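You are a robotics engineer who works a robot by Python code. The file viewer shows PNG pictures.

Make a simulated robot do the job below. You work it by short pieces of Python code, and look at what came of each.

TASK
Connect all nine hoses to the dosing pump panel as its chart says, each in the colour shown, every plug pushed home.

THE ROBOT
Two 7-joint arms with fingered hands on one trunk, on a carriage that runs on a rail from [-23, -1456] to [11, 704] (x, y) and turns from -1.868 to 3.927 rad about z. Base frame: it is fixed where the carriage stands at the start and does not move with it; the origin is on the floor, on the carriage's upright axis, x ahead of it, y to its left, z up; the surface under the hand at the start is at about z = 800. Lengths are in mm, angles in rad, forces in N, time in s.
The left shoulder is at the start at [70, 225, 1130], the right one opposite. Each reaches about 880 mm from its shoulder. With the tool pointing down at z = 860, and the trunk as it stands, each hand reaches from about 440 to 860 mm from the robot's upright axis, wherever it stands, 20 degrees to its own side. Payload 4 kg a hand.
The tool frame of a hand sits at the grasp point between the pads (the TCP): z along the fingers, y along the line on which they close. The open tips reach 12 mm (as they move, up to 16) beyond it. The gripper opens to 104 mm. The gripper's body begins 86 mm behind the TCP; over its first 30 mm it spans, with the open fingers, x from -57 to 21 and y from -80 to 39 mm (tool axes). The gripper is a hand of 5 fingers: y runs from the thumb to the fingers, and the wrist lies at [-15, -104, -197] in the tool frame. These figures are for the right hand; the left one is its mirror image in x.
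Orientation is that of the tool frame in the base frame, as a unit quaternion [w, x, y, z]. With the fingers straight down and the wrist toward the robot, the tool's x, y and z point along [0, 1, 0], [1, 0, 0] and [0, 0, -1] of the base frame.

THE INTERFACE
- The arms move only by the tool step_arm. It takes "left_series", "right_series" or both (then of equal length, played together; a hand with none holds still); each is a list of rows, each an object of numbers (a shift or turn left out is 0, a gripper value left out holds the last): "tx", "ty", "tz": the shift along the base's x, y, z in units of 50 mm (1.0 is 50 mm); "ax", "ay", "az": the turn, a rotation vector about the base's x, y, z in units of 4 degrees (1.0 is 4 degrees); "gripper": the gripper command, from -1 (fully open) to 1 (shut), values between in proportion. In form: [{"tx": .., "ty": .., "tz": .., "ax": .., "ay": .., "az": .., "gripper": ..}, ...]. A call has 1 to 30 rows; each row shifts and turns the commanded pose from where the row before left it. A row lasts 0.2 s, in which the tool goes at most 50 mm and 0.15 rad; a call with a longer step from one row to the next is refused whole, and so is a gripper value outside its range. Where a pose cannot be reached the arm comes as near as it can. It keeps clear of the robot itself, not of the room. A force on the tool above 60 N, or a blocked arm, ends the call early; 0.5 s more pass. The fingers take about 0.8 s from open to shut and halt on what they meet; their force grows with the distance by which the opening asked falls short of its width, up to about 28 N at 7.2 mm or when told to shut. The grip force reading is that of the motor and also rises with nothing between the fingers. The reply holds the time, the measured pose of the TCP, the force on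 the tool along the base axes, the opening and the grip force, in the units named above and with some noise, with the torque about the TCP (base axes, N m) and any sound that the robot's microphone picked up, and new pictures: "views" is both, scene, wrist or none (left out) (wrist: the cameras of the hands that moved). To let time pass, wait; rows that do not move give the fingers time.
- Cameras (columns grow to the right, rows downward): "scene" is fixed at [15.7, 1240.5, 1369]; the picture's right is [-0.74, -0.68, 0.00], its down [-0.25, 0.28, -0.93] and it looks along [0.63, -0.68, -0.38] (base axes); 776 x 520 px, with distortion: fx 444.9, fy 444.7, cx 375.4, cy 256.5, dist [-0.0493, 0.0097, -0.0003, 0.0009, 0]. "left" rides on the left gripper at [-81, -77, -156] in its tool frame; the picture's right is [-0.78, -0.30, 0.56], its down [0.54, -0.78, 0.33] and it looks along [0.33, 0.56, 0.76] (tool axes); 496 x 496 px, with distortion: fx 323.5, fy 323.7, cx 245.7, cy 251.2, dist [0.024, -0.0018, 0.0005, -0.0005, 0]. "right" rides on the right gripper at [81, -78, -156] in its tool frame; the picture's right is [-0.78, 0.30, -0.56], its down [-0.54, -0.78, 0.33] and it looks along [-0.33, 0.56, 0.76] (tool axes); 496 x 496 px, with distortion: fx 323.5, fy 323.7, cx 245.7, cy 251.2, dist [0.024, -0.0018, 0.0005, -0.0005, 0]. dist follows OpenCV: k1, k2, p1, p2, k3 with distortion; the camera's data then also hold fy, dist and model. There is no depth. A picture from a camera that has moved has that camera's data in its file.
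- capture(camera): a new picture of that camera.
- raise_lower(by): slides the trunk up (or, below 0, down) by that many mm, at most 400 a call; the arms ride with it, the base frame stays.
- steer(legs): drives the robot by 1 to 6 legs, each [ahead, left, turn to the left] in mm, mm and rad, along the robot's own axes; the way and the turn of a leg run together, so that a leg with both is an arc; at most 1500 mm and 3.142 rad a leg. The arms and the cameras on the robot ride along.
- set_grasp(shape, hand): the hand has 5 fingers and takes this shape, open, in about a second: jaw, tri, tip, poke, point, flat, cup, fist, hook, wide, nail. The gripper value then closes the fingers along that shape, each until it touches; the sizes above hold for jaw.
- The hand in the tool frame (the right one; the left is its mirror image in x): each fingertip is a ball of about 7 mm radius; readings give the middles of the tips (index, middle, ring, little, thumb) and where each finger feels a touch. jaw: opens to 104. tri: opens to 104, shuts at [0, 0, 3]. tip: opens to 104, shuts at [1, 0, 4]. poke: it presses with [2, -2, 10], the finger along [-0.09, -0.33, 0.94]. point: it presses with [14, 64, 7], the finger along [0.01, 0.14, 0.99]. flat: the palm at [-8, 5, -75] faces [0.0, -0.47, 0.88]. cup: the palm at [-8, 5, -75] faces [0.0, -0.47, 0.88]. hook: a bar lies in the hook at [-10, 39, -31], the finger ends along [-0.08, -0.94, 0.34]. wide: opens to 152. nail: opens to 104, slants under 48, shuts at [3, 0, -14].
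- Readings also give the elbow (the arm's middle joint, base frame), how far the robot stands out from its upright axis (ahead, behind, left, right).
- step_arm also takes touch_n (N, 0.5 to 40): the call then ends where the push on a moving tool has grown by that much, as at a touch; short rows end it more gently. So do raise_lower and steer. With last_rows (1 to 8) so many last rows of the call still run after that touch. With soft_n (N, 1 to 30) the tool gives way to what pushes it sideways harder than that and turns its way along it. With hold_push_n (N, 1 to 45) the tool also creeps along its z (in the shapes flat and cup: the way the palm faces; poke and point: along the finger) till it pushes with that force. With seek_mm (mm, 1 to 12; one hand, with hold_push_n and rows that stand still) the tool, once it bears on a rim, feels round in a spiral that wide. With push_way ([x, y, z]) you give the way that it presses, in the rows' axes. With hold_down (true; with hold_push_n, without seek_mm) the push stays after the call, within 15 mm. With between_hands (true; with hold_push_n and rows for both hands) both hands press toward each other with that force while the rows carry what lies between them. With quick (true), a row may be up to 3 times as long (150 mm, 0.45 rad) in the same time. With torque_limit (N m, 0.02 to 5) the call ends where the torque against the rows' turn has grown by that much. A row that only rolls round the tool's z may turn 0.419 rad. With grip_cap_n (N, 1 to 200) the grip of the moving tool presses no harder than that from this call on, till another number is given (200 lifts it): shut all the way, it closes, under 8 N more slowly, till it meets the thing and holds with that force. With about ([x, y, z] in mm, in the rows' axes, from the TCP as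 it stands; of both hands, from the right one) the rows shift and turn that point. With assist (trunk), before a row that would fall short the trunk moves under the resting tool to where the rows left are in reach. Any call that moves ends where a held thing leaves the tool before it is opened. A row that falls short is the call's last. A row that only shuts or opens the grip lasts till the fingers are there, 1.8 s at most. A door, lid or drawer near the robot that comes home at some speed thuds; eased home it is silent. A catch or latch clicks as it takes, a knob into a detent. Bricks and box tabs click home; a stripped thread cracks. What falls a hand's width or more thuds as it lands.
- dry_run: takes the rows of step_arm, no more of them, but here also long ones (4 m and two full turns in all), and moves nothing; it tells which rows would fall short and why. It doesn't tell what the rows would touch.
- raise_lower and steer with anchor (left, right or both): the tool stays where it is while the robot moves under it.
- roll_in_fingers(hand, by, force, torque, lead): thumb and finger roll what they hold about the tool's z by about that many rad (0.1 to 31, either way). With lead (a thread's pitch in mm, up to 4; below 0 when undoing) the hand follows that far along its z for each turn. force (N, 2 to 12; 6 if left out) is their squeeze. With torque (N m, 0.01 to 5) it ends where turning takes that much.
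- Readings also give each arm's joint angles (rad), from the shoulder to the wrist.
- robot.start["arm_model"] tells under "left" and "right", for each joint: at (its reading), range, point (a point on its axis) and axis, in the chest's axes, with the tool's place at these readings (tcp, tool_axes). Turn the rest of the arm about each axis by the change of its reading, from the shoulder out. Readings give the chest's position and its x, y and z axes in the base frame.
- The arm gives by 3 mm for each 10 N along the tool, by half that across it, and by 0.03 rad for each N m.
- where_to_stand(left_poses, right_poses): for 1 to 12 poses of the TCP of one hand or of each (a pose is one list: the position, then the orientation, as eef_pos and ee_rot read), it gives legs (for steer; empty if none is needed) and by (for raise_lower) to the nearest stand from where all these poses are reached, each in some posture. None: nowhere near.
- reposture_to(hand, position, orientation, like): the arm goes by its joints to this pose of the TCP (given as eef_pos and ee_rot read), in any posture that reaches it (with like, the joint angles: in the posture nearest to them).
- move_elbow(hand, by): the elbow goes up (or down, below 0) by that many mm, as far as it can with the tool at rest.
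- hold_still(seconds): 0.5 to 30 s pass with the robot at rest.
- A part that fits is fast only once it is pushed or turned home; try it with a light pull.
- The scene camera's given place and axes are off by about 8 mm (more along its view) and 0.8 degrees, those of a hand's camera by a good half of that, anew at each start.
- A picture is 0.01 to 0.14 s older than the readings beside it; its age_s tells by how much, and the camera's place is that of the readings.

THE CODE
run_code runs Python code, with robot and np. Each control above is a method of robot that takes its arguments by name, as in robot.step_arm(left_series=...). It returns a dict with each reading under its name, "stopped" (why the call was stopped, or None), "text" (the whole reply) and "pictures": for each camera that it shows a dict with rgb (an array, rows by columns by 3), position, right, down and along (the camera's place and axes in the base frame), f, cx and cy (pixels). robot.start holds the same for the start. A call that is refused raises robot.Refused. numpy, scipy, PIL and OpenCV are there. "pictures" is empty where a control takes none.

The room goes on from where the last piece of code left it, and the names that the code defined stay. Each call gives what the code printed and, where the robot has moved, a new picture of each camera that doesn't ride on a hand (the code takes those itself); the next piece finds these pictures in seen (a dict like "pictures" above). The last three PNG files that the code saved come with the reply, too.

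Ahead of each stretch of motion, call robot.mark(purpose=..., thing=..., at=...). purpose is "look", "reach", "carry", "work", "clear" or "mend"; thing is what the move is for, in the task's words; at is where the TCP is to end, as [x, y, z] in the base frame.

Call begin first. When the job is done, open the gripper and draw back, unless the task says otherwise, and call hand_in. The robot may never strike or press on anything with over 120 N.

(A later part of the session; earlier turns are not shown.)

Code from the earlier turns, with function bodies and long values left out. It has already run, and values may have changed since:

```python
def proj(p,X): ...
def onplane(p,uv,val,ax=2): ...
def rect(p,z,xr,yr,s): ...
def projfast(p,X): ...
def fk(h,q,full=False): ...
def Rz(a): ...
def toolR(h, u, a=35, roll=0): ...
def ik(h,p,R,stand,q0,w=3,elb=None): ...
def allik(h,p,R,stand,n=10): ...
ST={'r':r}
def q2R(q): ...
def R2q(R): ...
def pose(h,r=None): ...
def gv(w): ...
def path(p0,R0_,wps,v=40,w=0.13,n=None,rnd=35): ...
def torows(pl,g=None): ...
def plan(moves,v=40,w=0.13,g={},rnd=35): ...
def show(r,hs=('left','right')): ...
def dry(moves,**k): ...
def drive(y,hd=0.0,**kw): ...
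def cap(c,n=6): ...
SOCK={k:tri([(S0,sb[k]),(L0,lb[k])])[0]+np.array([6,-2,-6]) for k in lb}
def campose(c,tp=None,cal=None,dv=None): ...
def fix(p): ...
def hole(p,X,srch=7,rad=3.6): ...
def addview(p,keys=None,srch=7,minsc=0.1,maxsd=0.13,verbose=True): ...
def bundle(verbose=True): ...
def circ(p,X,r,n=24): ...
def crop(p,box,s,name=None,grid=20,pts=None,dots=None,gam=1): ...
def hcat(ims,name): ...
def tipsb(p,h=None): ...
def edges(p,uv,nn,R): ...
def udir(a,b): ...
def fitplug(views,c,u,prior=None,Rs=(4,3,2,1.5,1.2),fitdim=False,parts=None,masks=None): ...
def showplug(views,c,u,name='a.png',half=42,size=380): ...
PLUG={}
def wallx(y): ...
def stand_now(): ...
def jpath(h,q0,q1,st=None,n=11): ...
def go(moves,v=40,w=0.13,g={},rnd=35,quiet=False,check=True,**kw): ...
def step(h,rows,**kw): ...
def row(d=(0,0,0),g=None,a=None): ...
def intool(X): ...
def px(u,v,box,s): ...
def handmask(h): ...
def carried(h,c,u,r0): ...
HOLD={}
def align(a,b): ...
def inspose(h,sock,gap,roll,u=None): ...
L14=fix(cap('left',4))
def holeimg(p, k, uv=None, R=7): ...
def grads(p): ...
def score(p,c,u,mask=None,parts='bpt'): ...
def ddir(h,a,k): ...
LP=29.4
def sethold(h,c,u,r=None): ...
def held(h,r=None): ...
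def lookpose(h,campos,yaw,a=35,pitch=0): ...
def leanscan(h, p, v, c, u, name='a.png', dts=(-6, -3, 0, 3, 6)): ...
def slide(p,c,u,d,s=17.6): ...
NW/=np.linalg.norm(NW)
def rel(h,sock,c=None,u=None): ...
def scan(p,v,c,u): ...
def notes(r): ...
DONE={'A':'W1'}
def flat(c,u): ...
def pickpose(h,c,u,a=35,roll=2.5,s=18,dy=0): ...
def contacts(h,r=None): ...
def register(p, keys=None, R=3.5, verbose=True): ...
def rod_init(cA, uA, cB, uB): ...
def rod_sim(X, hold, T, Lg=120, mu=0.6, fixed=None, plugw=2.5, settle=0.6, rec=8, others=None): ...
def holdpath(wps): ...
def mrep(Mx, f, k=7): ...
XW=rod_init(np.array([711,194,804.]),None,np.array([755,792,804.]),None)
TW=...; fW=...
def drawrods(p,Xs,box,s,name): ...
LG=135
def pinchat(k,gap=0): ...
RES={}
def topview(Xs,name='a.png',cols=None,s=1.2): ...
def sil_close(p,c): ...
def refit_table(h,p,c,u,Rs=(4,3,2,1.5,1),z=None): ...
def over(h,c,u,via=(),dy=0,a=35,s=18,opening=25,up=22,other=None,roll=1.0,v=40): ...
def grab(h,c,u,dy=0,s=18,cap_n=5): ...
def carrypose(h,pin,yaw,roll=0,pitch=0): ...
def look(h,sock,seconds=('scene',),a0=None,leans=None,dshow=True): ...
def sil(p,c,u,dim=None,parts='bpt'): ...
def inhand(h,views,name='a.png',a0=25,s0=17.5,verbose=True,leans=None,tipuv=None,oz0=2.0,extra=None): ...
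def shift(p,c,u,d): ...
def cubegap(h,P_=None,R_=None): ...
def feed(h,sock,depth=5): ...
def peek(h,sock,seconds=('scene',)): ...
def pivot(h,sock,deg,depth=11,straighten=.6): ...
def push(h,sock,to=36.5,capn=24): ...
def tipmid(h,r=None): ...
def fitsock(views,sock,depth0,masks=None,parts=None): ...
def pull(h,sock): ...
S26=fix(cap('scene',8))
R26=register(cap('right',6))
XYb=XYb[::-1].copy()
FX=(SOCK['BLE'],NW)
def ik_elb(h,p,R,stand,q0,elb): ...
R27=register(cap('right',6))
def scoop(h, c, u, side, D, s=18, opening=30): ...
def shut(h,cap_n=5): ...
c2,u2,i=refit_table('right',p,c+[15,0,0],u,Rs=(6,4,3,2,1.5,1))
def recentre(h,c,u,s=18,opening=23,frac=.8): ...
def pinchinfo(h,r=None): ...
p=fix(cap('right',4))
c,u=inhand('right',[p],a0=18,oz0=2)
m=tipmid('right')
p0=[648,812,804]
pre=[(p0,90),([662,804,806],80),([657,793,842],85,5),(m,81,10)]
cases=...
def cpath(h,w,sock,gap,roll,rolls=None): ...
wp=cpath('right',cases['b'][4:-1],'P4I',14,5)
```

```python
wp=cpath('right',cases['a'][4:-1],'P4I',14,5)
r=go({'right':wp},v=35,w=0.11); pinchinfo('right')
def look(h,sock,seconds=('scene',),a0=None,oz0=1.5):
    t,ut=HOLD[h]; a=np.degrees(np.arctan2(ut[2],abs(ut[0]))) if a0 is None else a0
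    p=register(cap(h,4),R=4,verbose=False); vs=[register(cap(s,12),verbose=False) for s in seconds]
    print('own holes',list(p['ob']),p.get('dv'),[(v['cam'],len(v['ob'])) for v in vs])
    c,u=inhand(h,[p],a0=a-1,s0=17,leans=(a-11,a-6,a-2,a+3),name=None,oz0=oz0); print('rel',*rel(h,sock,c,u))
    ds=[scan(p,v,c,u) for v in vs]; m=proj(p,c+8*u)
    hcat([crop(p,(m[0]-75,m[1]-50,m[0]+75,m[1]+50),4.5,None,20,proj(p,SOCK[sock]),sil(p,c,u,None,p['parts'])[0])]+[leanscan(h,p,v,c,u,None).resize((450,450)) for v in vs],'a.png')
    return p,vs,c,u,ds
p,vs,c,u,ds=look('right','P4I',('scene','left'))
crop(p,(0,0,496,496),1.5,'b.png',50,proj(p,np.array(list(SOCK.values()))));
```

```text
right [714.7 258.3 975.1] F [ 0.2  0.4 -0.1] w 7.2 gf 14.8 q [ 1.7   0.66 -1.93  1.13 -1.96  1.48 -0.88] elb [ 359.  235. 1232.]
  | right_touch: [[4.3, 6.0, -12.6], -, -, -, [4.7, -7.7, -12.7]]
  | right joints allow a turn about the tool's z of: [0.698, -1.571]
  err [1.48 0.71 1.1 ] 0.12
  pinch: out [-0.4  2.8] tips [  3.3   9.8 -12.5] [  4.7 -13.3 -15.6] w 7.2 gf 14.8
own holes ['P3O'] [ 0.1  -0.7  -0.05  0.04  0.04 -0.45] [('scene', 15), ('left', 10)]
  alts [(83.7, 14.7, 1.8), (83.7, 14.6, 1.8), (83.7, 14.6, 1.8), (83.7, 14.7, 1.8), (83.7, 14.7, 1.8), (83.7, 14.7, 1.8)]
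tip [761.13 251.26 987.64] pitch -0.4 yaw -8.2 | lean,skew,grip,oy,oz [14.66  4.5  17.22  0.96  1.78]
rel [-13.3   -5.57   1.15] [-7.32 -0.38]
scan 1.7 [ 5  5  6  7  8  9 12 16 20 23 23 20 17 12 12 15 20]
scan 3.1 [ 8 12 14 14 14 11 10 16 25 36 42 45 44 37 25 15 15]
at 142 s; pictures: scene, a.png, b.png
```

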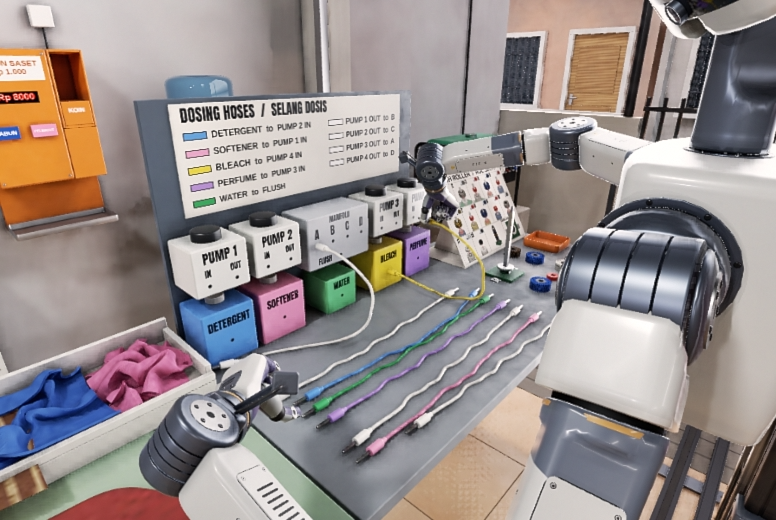

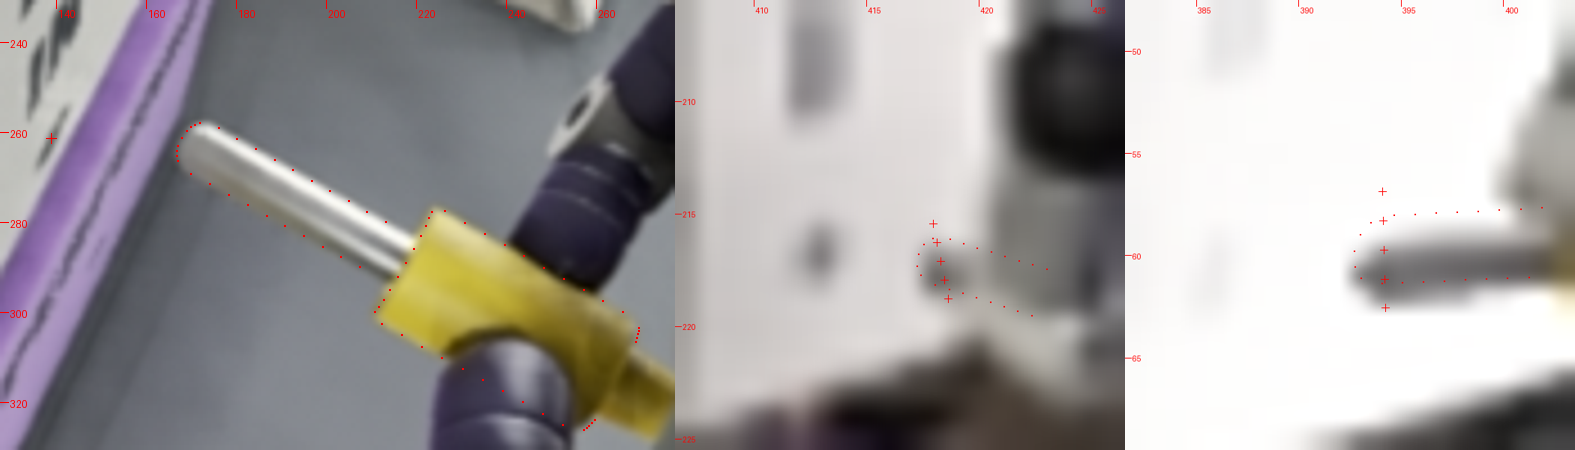

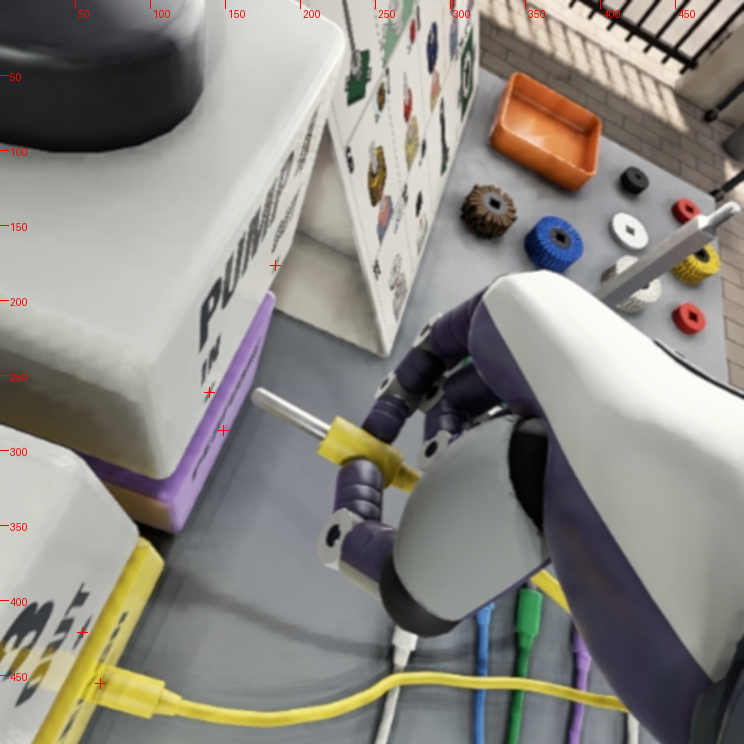

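```python
def slide2(p,c,u,d,share=.5):
    # move the tip d along the camera's ray; 'share' of that by shifting, the rest by pitching
    tip=c+LP*u; ry=tip-p['position']; ry/=np.linalg.norm(ry); u_=tip+d*ry-(c-17.5*u+share*d*ry);u_/=np.linalg.norm(u_); return tip+d*ry-LP*u_,u_
c,u=slide2(p,c,u,2.2); sethold('right',c,u,p['r'])
r=go({'right':[inspose('right','P4I',7,5)]},v=8,w=0.045); pinchinfo('right')
p,vs,c,u,ds=look('right','P4I',('scene','left'))
```

```text
right [720.5 256.9 974.5] F [-1.5  0.3  0.1] w 7.1 gf 15.0 q [ 1.71  0.71 -1.93  1.19 -2.    1.39 -0.96] elb [ 354.  222. 1233.]
  | right_touch: [[3.5, 6.4, -12.0], -, -, -, [2.7, -8.4, -13.1]]
  | right joints allow a turn about the tool's z of: [0.873, -1.396]
  err [-0.17 -1.28 -0.16] 0.25
  pinch: out [0.4 2.3] tips [  3.3   9.8 -12.5] [  3.9 -13.2 -15.2] w 7.1 gf 15.0
own holes ['P3O', 'P4I', 'P4O'] [ 0.48  0.03 -0.05  0.04  0.08  0.58] [('scene', 14), ('left', 10)]
  alts [(76.4, 14.2, 2.3), (76.4, 14.2, 2.3), (76.4, 14.2, 2.3), (76.4, 14.2, 2.3), (74.1, 15.0, 1.5), (74.1, 15.0, 1.5)]
tip [766.76 259.81 988.07] pitch 1.8 yaw 3.2 | lean,skew,grip,oy,oz [14.16  0.89 17.28  0.36  2.3 ]
rel [-7.81  3.08  1.58] [4.12 1.83]
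scan 1.6 [22 21 20 17 11 13 21 28 32 35 34 33 27 21 13  9 15]
scan 2.1 [15 16 17 16 13 11 14 31 44 49 52 51 44 31 20 16 16]
at 144 s; pictures: scene, a.png
```

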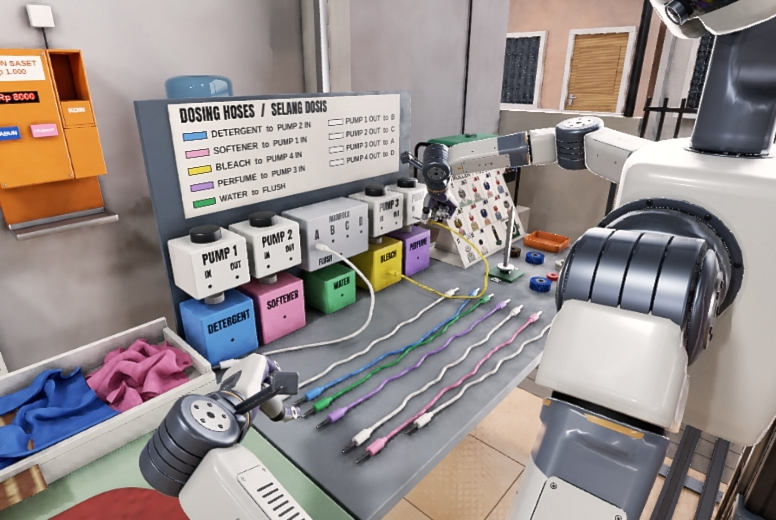

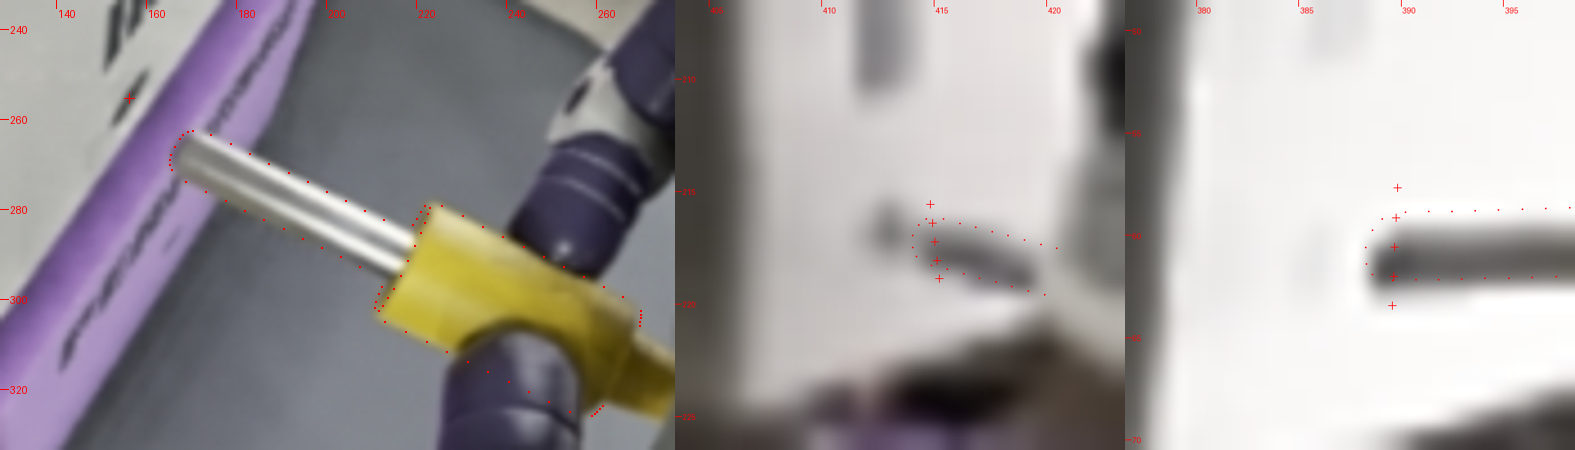

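```python
c,u=slide2(p,c,u,1.8); sethold('right',c,u,p['r']); print(rel('right','P4I'))
robot.mark(purpose="work",thing="yellow hose plug into PUMP 4 IN",at=(pose('right')[0]+38*NW).round().tolist())
r=feed('right','P4I',8); pinchinfo('right'); p=peek('right','P4I',('scene','left'))
```

```text
(array([-7.59,  2.45, -0.1 ]), array([3.74, 0.8 ]))
at the hole [-5.14 -0.5   1.2 ] [3.62 0.8 ]
fed [ 6.54  0.98 -0.6 ] [3.62 0.8 ] [0.0, -0.2, -0.5] [] cube -7.7
  pinch: out [0.3 3. ] tips [  3.3   9.8 -12.5] [  3.2 -13.  -15. ] w 7.1 gf 15.2
at 146 s; pictures: scene, a.png
```

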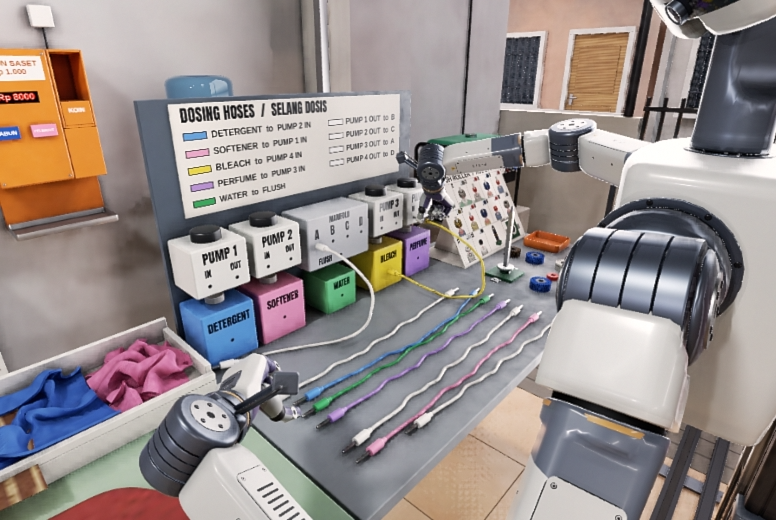

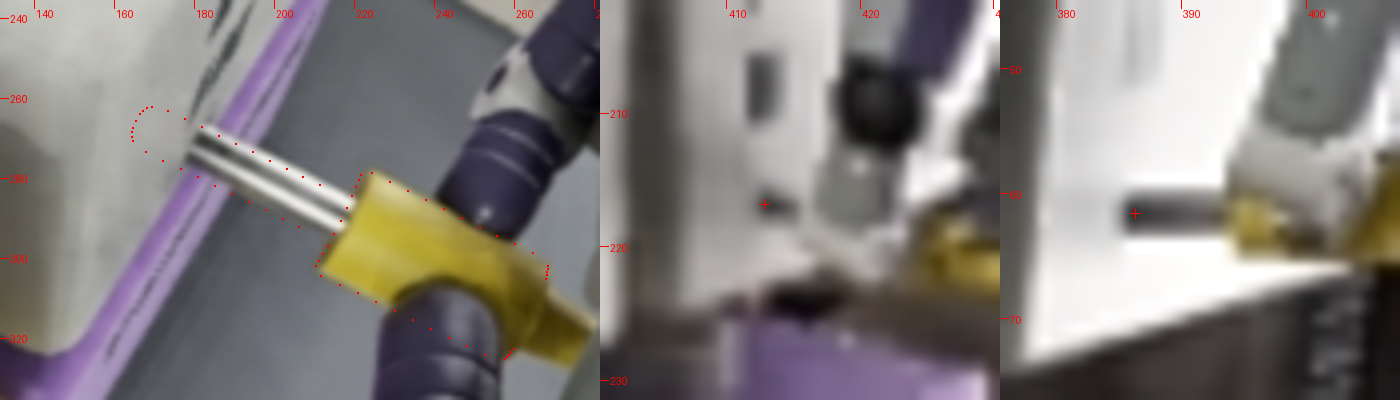

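```python
def sethold_sock(h,sock):
    # the tip is in the hole: keep the pinch point, aim the plug along the socket
    P_,R_=pose(h); c,u=held(h); pin=c-17.5*u; dep=(pin-SOCK[sock])@NW+17.5+LP
    lat=(SOCK[sock]-pin); lat-=(lat@NW)*NW; HOLD[h]=(R_.T@(pin+(17.5+LP)*NW-P_),R_.T@NW); return dep,lat
def home(h,sock,to=36.5):
    dep,lat=sethold_sock(h,sock); lat=lat*[1,1,.3]*.6; d=23-dep; n=int(np.ceil(d/3.2))
    rows=[row(d/n*NW+(lat/2 if i<2 else 0),g=0) for i in range(n)]
    r=step(h,rows,grip_cap_n=24,touch_n=22); o=pinchinfo(h); print('half',rel(h,sock)[0],r[h+'_ft_force'],notes(r))
    if o is None or o>3.6 or r['stopped'] or r[h+'_ft_force'][0]>-3: print('CHECK'); return False
    r=step(h,[row((to-23)/4*NW)]*4+[row(),row()],touch_n=16); pinchinfo(h); F=r.get(h+'_mean force',r[h+'_ft_force']); print('push',rel(h,sock)[0],F,notes(r)); snap=any('snap' in n for n in notes(r))
    if not snap and F[0]>-16:
        r=step(h,[row(1.5*NW)]*2+[row(),row()]); pinchinfo(h); F=r[h+'_mean force']; print('push',rel(h,sock)[0],F,notes(r)); snap=any('snap' in n for n in notes(r))
    if not snap: print('NO SNAP'); return False
    d=(5-F[0])/1.6
    r=step(h,[row(-d/3*NW)]*3+[row(),row()]); F=r[h+'_mean force']; print('pull',rel(h,sock)[0],F,notes(r))
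    if F[0]<2.5: r=step(h,[row(-2*NW),row(),row()]); F=r[h+'_mean force']; print('pull',rel(h,sock)[0],F,notes(r))
    return F[0]>2.3
ok=home('right','P4I'); print(ok); p=peek('right','P4I',('scene','left'))
```

```text
pinch: out [3.5 2.8] tips [  4.9  10.1 -13.4] [  0.2 -13.8 -14.1] w 6.6 gf 24.1
half [19.42 -2.09 -0.16] [-12.0, 0.8, -0.1] []
  pinch: out [4.9 1.8] tips [  4.9  10.1 -13.4] [  0.2 -13.8 -14.1] w 6.6 gf 23.6
push [33.01 -0.17 -0.75] [-12.92, 2.46, 2.11] ['heard: snap']
pull [28.92 -0.36 -1.66] [7.37, -0.84, 3.2] []
True
at 150 s; pictures: scene, a.png
```

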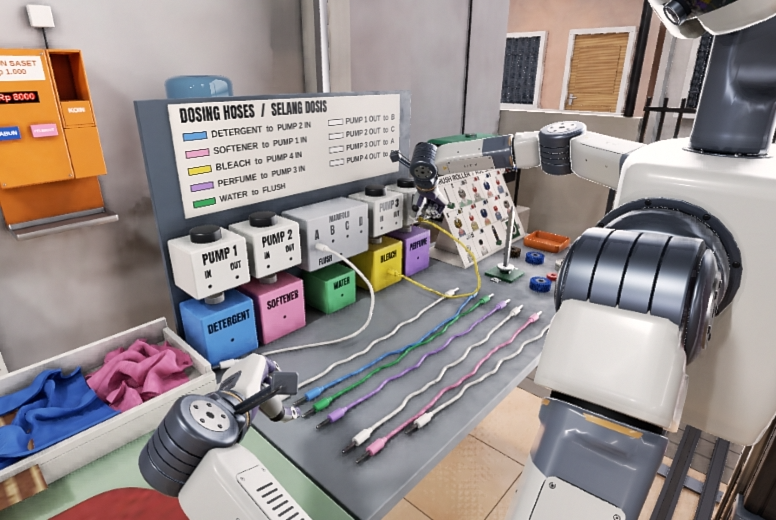

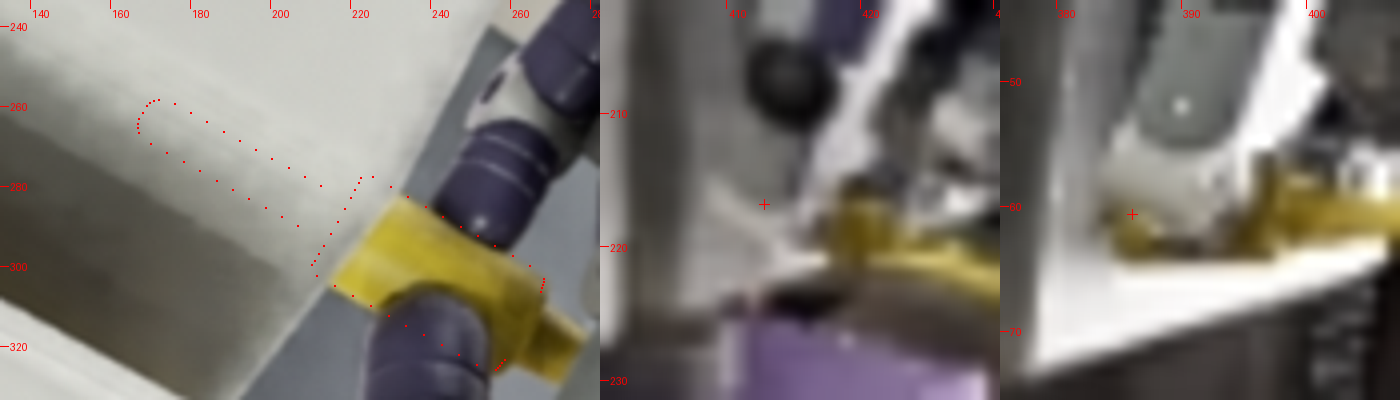

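```python
DONE['P4I']='YEL'
def release(h,name,opening=28):
    P_,R_=pose(h); robot.mark(purpose="clear",thing=name,at=(P_+[-80,0,70]).round().tolist())
    r=step(h,[row(3*NW,g=opening),row(g=opening)]); up=-R_[:,2]
    return [(P_+25*up-4*NW,None),(P_+60*up-55*NW,None)]
c,u,i=fitplug([R27,R26,S26,L14],np.array([773,893,808.]),[.3,.95,0],prior=lambda c,u:[(c[2]-808.)/.3,u[2]/.01],Rs=(6,5,3,2,1.5)); print(c,u,i); PLUG['W1l']=(c,u)
showplug([R27,R26,S26,L14],c,u,'b.png')
XW1,_,_=rod_sim(XW,fW,TW,LG,0.6); XW1=XW1[::-1].copy(); FXA=(SOCK['A'],NW); y0=np.degrees(np.arctan2(u[1],u[0])); p0=c-18*u-[0,0,4]
XW1,_,_=rod_sim(XW1,*holdpath([(XW1[1],np.degrees(np.arctan2(*(XW1[0]-XW1[2])[1::-1]))),(p0,y0)]),LG,0.6,fixed=FXA); out=[XW1]
for tgt,yw in (([705,870,804],80),([685,860,804],85),([690,830,804],80)):
    X,_,_=rod_sim(XW1,*holdpath([(p0,y0),(tgt,yw)]),LG,0.6,fixed=FXA); X,_,_=rod_sim(X,None,0,LG,0.6,fixed=FXA,settle=1.2); out.append(X); print(tgt,X[0].round(),X[2].round())
topview(out)
```

```text
[775.41 896.54 808.73] [0.29 0.96 0.  ] {'rms': [0.4, 0.32, 0.4, 0.44], 'n': [49, 41, 44, 43], 'dim': array([], dtype=float64)}
[705, 870, 804] [706. 888. 804.] [704. 849. 804.]
[685, 860, 804] [685. 878. 804.] [685. 839. 804.]
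[690, 830, 804] [693. 848. 804.] [686. 809. 804.]
at 150 s; pictures: b.png, a.png
```

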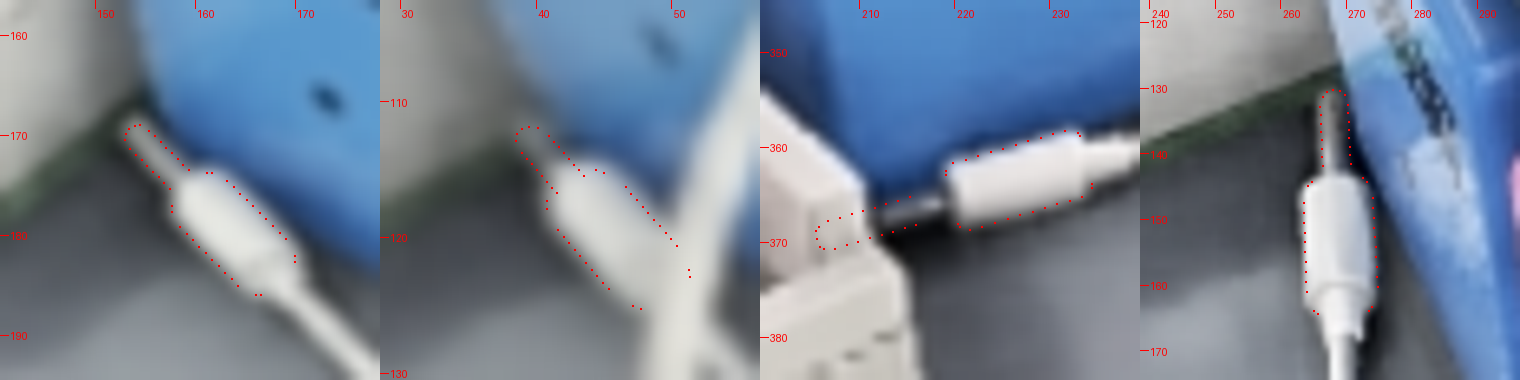

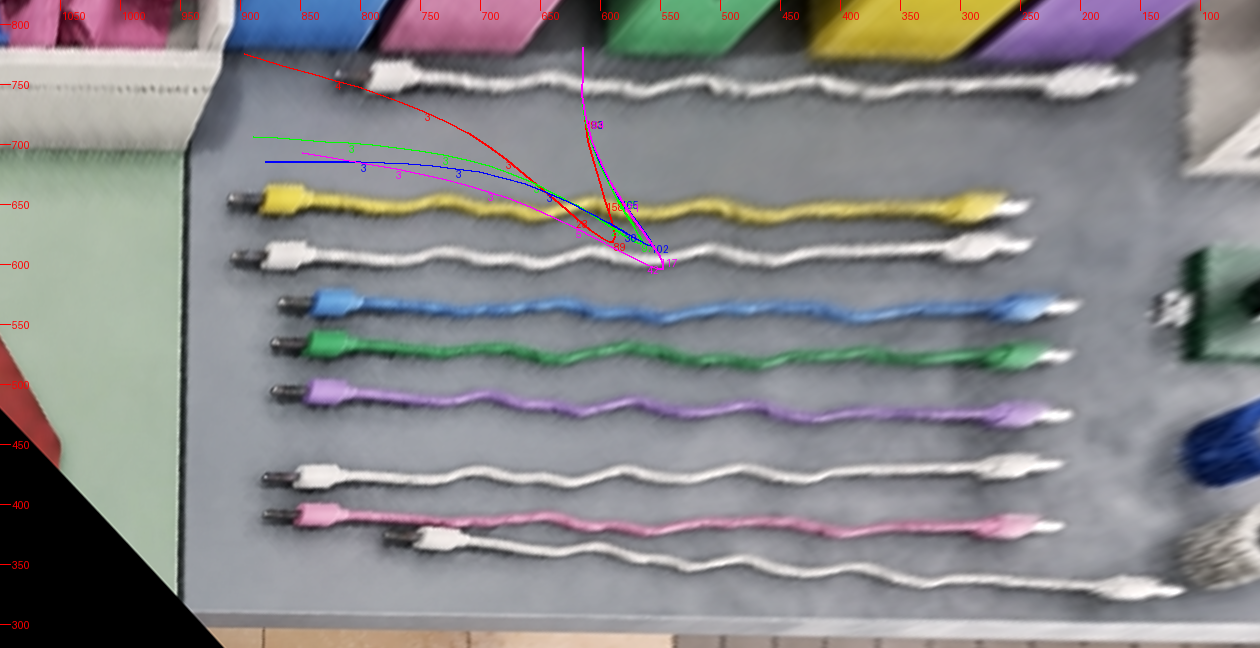

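```python
wp=release('right','yellow hose plug in PUMP 4 IN')
Rh=toolR('right',[0.0155,1,0],25,9); IT=np.array([0.2,54.3,4.4])
r=go({'right':wp+[([600,480,1085],Rz(-.55)@Rh)]},rnd=20)
L29=register(cap('left',6));S29=fix(cap('scene',8))
fitsock([L29,S29],'P4I',(27,29.4),parts=['b','b']);fitsock([L29,S29],'BLE',(27,29.4),parts=['b','b'])
hk=np.array([wallx(846)-10,846,809.5]); Ph=hk-Rh@IT
robot.mark(purpose="reach",thing="white hose at the DETERGENT tank",at=Ph.round().tolist())
r=drive(700,0.22,anchor='left'); show(r)
r=go({'right':[(Ph+[-60,-25,130],Rh),(Ph+[-5,0,25],Rh)]},g={'right':104}); contacts('right')
p=register(cap('right',4)); T=tipsb(p); c,u=PLUG['W1l']
c,u,i=refit_table('right',p,c,u); print(c,u,i)
crop(p,(60,130,400,400),2.6,'a.png',20,proj(p,hk),np.r_[sil(p,c,u,None,'bptc')[0],circ(p,T[0],7),circ(p,hk,7)]);
```

```text
right [ 598.6  480.3 1081.5] F [-0.1  0.9  0.2] w 28.2 gf 0.0 q [ 1.9   0.9  -1.77  1.94 -1.91  1.22 -1.26] elb [ 300.  174. 1269.]
  | right joints allow a turn about the tool's z of: [5.061, -1.222]
  err [-1.4  0.3 -3.5] 0.02
  reg left {'B': [-0.2, 0.1], 'C': [-0.1, 0.1], 'FL': [0.0, 0.1], 'SOF': [0.1, -0.0], 'WAT': [0.0, -0.1], 'PER': [-0.1, 0.1], 'P1I': [0.2, -0.1], 'P1O': [0.2, -0.0], 'P2I': [-0.1, -0.1], 'P2O': [-0.0, -0.0]} [-0.36  0.84 -0.31 -1.56  0.78 -0.46]
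P4I depth 29.0 yaw,pitch [-1.42  2.92] [0.41, 0.29] [26, 27]
BLE depth 25.5 yaw,pitch [-0.14 -0.06] [0.35, 0.49] [24, 20]
[[6.988301769992202, 50.12209601406338, 0.21]] [10.7, 702.2, 0.22]
left [456.6 947.2 937.5] F [-0.1  0.1  0.3] w 29.5 gf 0.1 q [ 0.21  0.53 -0.07  1.89  1.49 -1.23 -0.26] elb [  72. 1119.  921.]
right [ 623.1  654.6 1081.6] F [ 0.4  0.3 -0.6] w 28.2 gf 0.1 q [ 1.9   0.9  -1.77  1.94 -1.91  1.22 -1.26] elb [ 394.  295. 1272.]
right [715.8 848.2 845.6] F [0.7 0.  0. ] w 95.1 gf 0.0 q [ 1.4   0.24 -1.83  1.02 -1.95  0.68 -1.69] elb [ 464.  504. 1139.]
  | right joints allow a turn about the tool's z of: [0.873, -0.349]
  err [ 0.1   3.42 -1.25] 0.18
  tips [770.1 848.9 834.4] [657.  849.3 853.8] touch [None, None, None, None, None] F [0.7, 0.0, 0.0] w 95.1 gf 0.0 []
  reg right {'DET': [0.1, -0.0]} [-0.19  0.53 -0.11 -0.03  0.06  0.34]
[776.7  897.09 808.  ] [0.29 0.96 0.  ] {'rms': [0.37], 'n': [56], 'dim': array([], dtype=float64)}
at 160 s; pictures: scene, a.png
```

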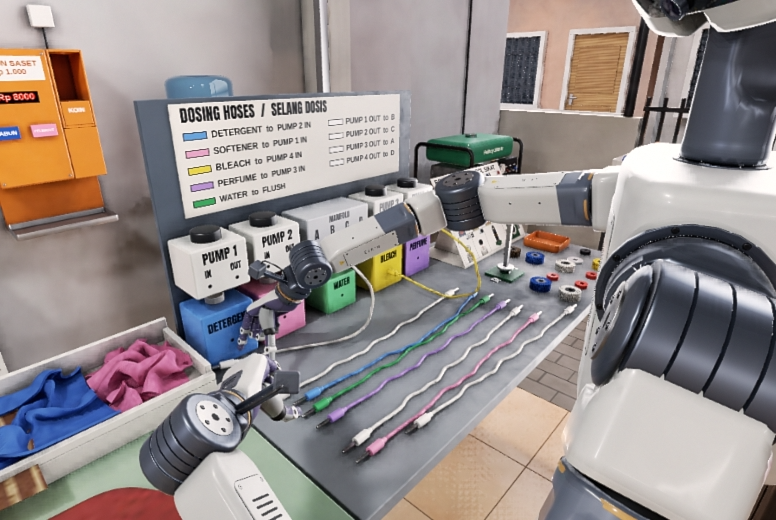

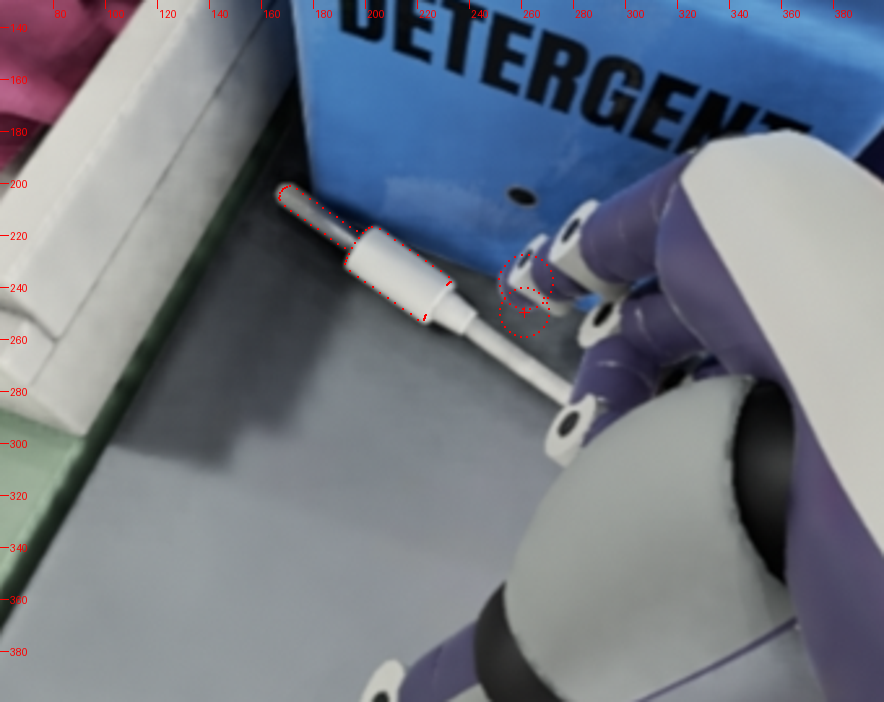

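```python
robot.mark(purpose="work",thing="white hose end, raked out from the tank",at=(Ph+[-66,-10,0]).round().tolist())
d=np.array([773.0,846,0])-T[0]
r=step('right',[row((d[0],d[1],-7)),row((0,0,-7)),row((0,0,-5)),row((0,0,-3)),row((0,0,-2)),row((0,0,-2)),row((0,0,-2))],touch_n=2.5); contacts('right')
z=(np.array(r['right_fingertips'])[0]@pose('right')[1].T+pose('right')[0])[2]; assert z<811
r=step('right',[row((-5,0,0.7)),row((-10,-1,0)),row((-13,-2,0)),row((-14,-2,0)),row((-14,-2,0)),row((-10,-1,0))]); contacts('right')
p=register(cap('right',4),verbose=False); T=tipsb(p)
crop(p,(60,130,400,400),2.6,'a.png',20,None,circ(p,T[0],7));
```

```text
tips [770.8 842.8 806.8] [657.7 843.4 826.3] touch [None, None, None, None, None] F [-0.5, 0.5, 0.6] w 95.1 gf 0.1 []
  tips [707.5 834.2 807.6] [594.  835.4 826.9] touch [None, None, None, None, None] F [0.3, -0.2, 0.3] w 96.5 gf 0.0 []
at 164 s; pictures: scene, a.png
```

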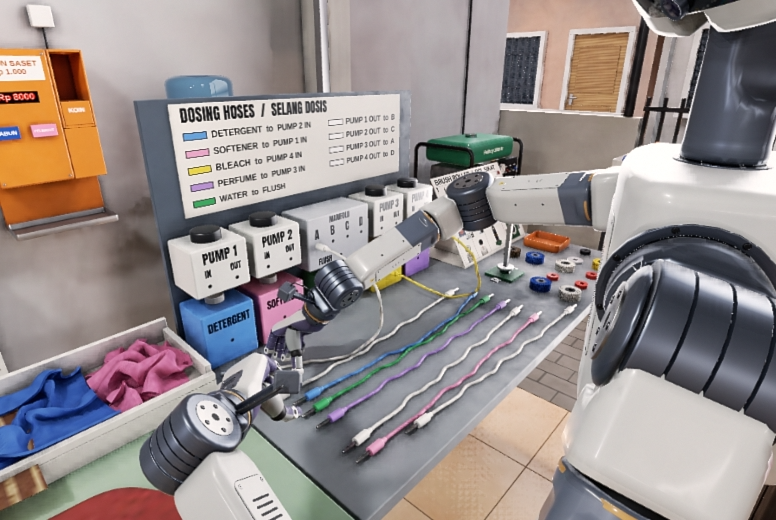

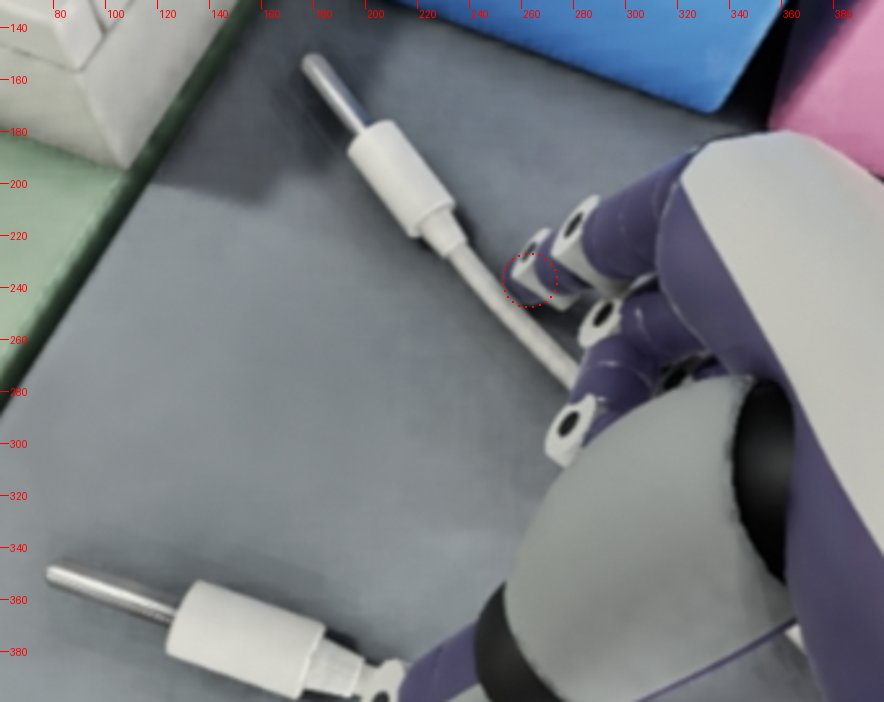

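```python
def guess(p,front,rear,z=808):
    a=onplane(p,front,z);b=onplane(p,rear,z);return a,(a-b)/np.linalg.norm(a-b)
c,u,i=refit_table('right',p,*guess(p,(60+372/2.6,130+135/2.6),(60+435/2.6,130+217/2.6))); print(c,u,i)
NP={'left':np.array([-2.2,-.7,-14.8]),'right':np.array([2.2,-.7,-14.8])}
def nailpose(h,c,u,a=25,s=18,dy=0,up=0):
    uh=np.array([u[0],u[1],0.]);uh/=np.linalg.norm(uh); R=toolR(h,uh,a,0.5); return c-s*uh+dy*R[:,1]+[0,0,up]-R@NP[h],R
def overnail(h,c,u,via=(),dy=0,up=24,opening=28,a=25,other=None,v=40,Rs=(5,4,3,2,1.5,1),g0=True):
    mv={h:list(via)+[nailpose(h,c,u,a,18,dy,up)]}
    if other: mv.update(other)
    r=go(mv,g={h:opening} if g0 else {},v=v); return seeplug(h,c,u,Rs)
def seeplug(h,c,u,Rs=(5,4,3,2,1.5,1),z=None):
    p=register(cap(h,4),verbose=False); T=tipsb(p); c,u,i=refit_table(h,p,c,u,Rs,z); print('plug',c,u,'yaw %.1f'%np.degrees(np.arctan2(u[1],u[0])),i['rms'],i['n'],'tips',T[0],T[4]); m=proj(p,c-5*u)
    crop(p,(m[0]-120,m[1]-105,m[0]+120,m[1]+105),3,'a.png',20,None,np.r_[sil(p,c,u,None,'bptc')[0],circ(p,T[0],7),circ(p,T[4],7)]); return c,u,p
robot.mark(purpose="reach",thing="white hose, free plug",at=nailpose('right',c,u)[0].round().tolist())
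P_,R_=pose('right'); r=step('right',[row((3,0,10)),row((6,3,14))])
c,u,p=overnail('right',c,u,via=[(P_+[35,15,22],None)],v=18,up=26)
```

```text
[731.68 886.99 808.  ] [0.58 0.81 0.  ] {'rms': [0.32], 'n': [50], 'dim': array([], dtype=float64)}
right [724.4 873.8 820.4] F [ 0.1 -0.5  0.2] w 28.0 gf 0.1 q [ 1.33 -0.03 -1.88  0.86 -2.39  1.07 -0.86] elb [ 442.  591. 1114.]
  | right joints allow a turn about the tool's z of: [0.524, -0.873]
  err [ 0.25 -1.68  0.75] 0.17
plug [730.45 886.72 808.01] [0.56 0.83 0.  ] yaw 56.2 [0.62] [56] tips [739.02 857.52 834.28] [705.03 882.7  834.76]
at 167 s; pictures: scene, a.png
```

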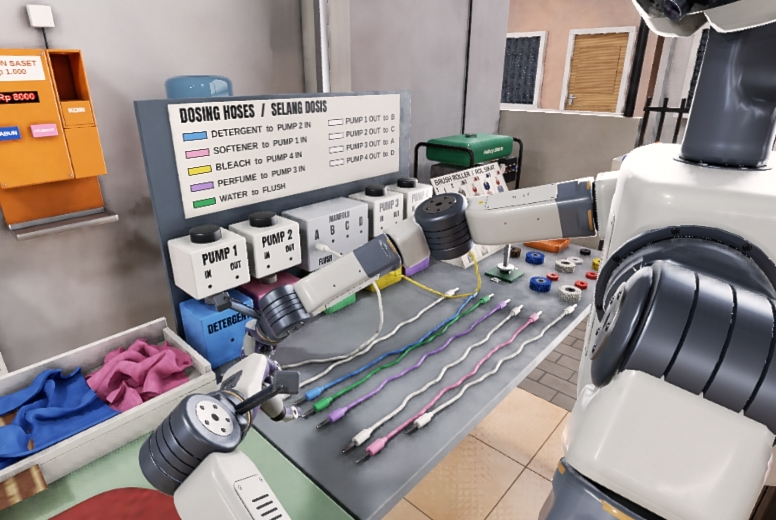

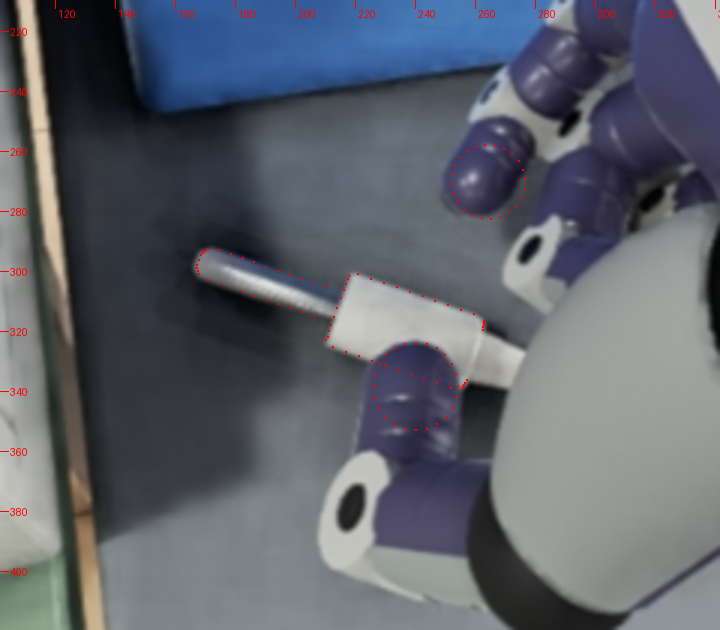

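```python
p0=c-18*u-[0,0,4]
XW2,_,_=rod_sim(XW1,*holdpath([(XW1[1],73),(p0,56)]),LG,0.6,fixed=FXA)
cases={'a':[(p0,56),(p0+[-10,-10,36],58,6),([655,825,930],58,25),([595,720,1040],35,35),([575,590,1085],5,35),([600,450,1060],-12,25),([665,355,1005],-8,10),(pinchat('P3O',14),0)],
'b':[(p0,56),(p0+[-10,-10,36],58,6),([650,825,930],62,25),([590,720,1050],40,35),([600,580,1110],5,35),([620,440,1060],-15,25),([670,350,1005],-10,10),(pinchat('P3O',14),0)]}
for k,w in cases.items():
    f,T=holdpath(w); X,Mx,o=rod_sim(XW2,f,T,LG,0.6,fixed=FXA); RES[k]=X; print(k,*mrep(Mx,f,12))
topview([RES['a']]+o[1:7],'b.png')
r=scoop('right',c,u,0,0,opening=27); assert tipmid('right')[2]<811
r=shut('right')
robot.mark(purpose="carry",thing="white hose, plug to PUMP 3 OUT",at=[759,332,973])
r=step('right',[row((-1,-1,7)),row((-2,-2,8)),row((-3,-3,10),g=0),row((-4,-4,10),g=0)],grip_cap_n=14); contacts('right')
p=fix(cap('right',4)); c,u=inhand('right',[p],a0=21,oz0=1.5); sethold('right',c,u); pinchinfo('right')
```

```text
a yaw max 15.4 end -6.6 | pitch max 35.4 end -31.4 [  6.  -3. -10. -11.  -5.   1.   5.   5.   2.  -4.  -6.  -7.] [-16. -20. -20. -14.  -9.  -9. -14. -21. -27. -35. -31. -31.]
b yaw max 15.4 end -6.8 | pitch max 38.8 end -31.4 [  5.  -5. -11. -12.  -7.   1.   6.   8.   4.  -5.  -4.  -7.] [-16. -21. -22. -14.  -9.  -7. -11. -19. -27. -31. -24. -31.]
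  tips [738.2 862.6 807.5] [703.2 886.6 808.7] touch [None, [713.8, 861.6, 811.6], None, None, None] F [-0.4, 0.6, 0.6] w 27.4 gf 0.0 ["stopped in row 8 (right hand): the force on the tool changed by as much as was asked; the commanded pose now lies on the row's line, as far along as the tool got"]
  tips [731.2 869.2 807.6] [710.3 882.9 808.8] touch [[729.0, 869.2, 805.1], None, None, None, [714.5, 878.9, 808.0]] F [0.9, -0.7, 1.9] w 9.7 gf 5.5 []
  tips [721.3 857.4 841. ] [701.3 871.4 843.5] touch [[718.0, 860.5, 841.0], None, None, None, [705.5, 867.9, 843.3]] F [-0.1, 0.7, 0.2] w 7.5 gf 6.3 []
  alts [(81.5, 20.3, -0.5), (81.5, 20.3, -0.5), (81.5, 20.3, -0.5), (81.5, 20.3, -0.5), (81.5, 20.3, -0.5), (81.5, 20.3, -0.5)]
tip [736.68 901.41 846.47] pitch 4.7 yaw 55.9 | lean,skew,grip,oy,oz [20.32 -1.27 15.66  0.23 -0.52]
  pinch: out [0.1 0.2] tips [  2.7  10.5 -13.2] [  3.6 -13.9 -15.3] w 7.5 gf 6.3
at 173 s; pictures: scene, b.png, a.png
```

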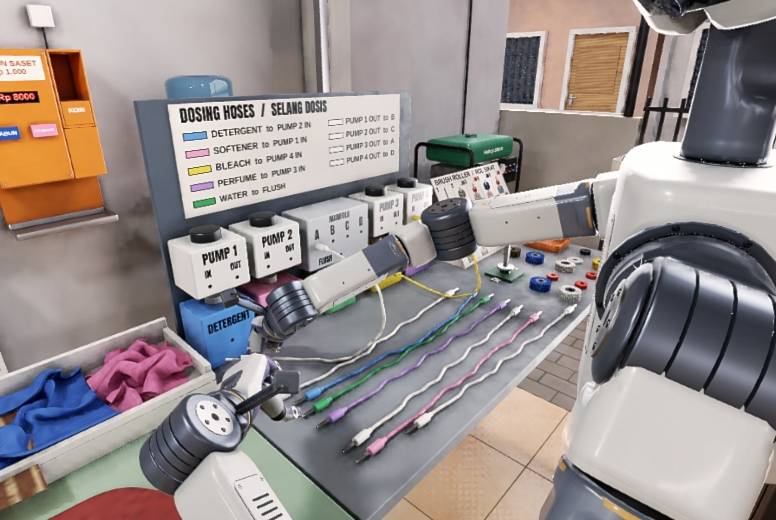

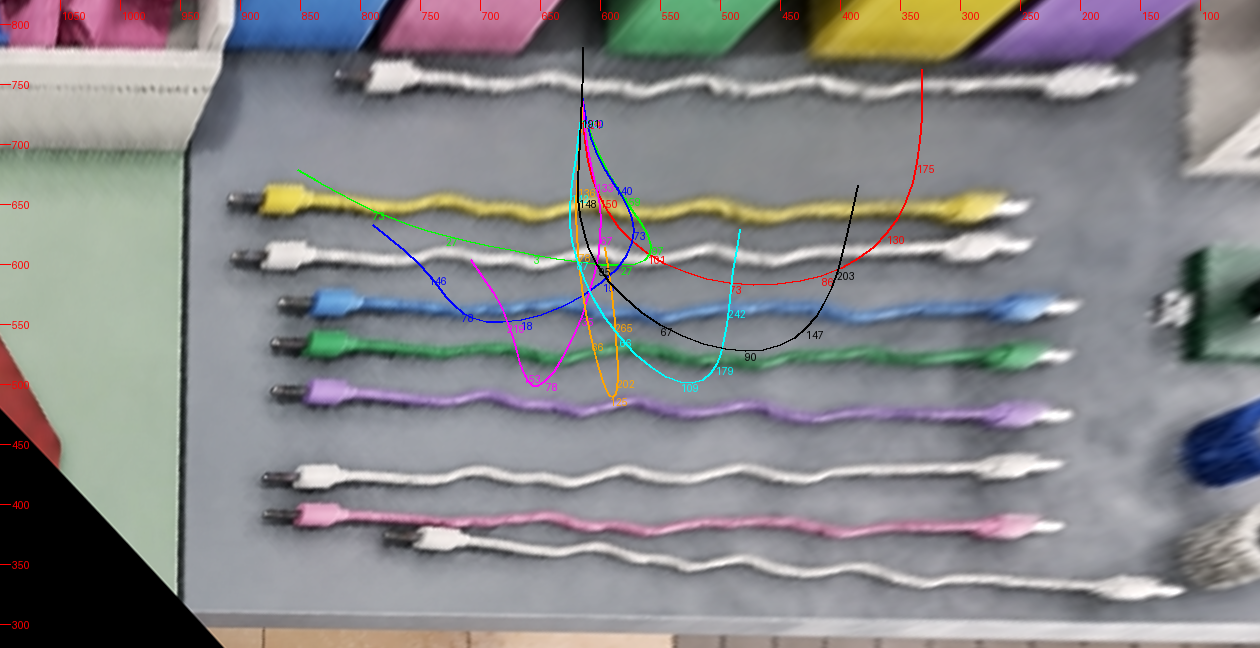

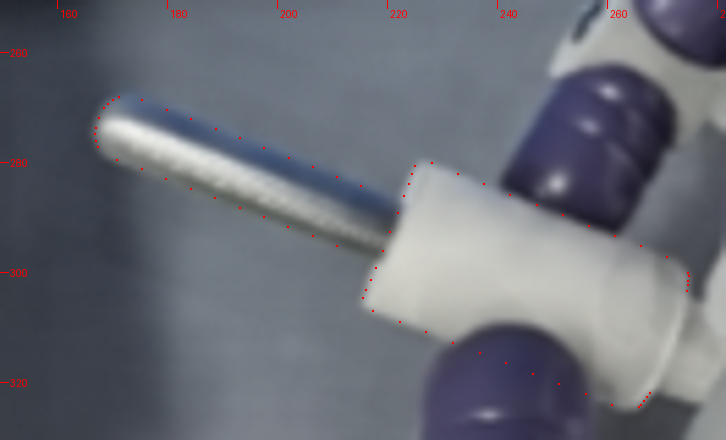

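```python
wp=cpath('right',cases['a'][2:-1],'P3O',12,2)
r=go({'right':wp},v=35,w=0.11); pinchinfo('right')
p,vs,c,u,ds=look('right','P3O',('scene','left'))
```

```text
right [719.9 330.8 970.4] F [ 0.1 -0.3  0.5] w 7.7 gf 6.1 q [ 1.86  0.97 -2.17  1.45 -2.04  1.45 -0.63] elb [ 386.  273. 1251.]
  | right_touch: [[3.0, 5.7, -12.9], -, -, -, [3.1, -9.3, -13.7]]
  | right joints allow a turn about the tool's z of: [4.014, -1.745]
  err [-0.77 -0.73 -1.05] 0.48
  pinch: out [0.3 1.7] tips [  3.   10.2 -13.2] [  3.6 -13.9 -15.3] w 7.7 gf 6.1
own holes ['P4O'] [ 0.38 -0.19  0.33 -0.37 -0.1   0.37] [('scene', 14), ('left', 11)]
  alts [(66.2, 10.7, 0.7), (63.8, 17.5, -0.5), (63.8, 16.8, -0.3), (63.7, 16.6, -0.3), (63.7, 16.3, -0.1), (63.7, 17.4, -0.6)]
tip [763.38 328.6  992.  ] pitch 9.7 yaw -3.6 | lean,skew,grip,oy,oz [10.75  0.68 16.57  0.85  0.68]
rel [-12.35  -3.26   5.53] [-2.66  9.65]
scan -1.5 [17 19 21 24 26 29 29 30 28 26 23 20 18 17 16 15 13]
scan -0.2 [ 3  5  6  4  5  9 15 16 15 13 12 12  9  8  9 10 13]
at 179 s; pictures: scene, a.png
```

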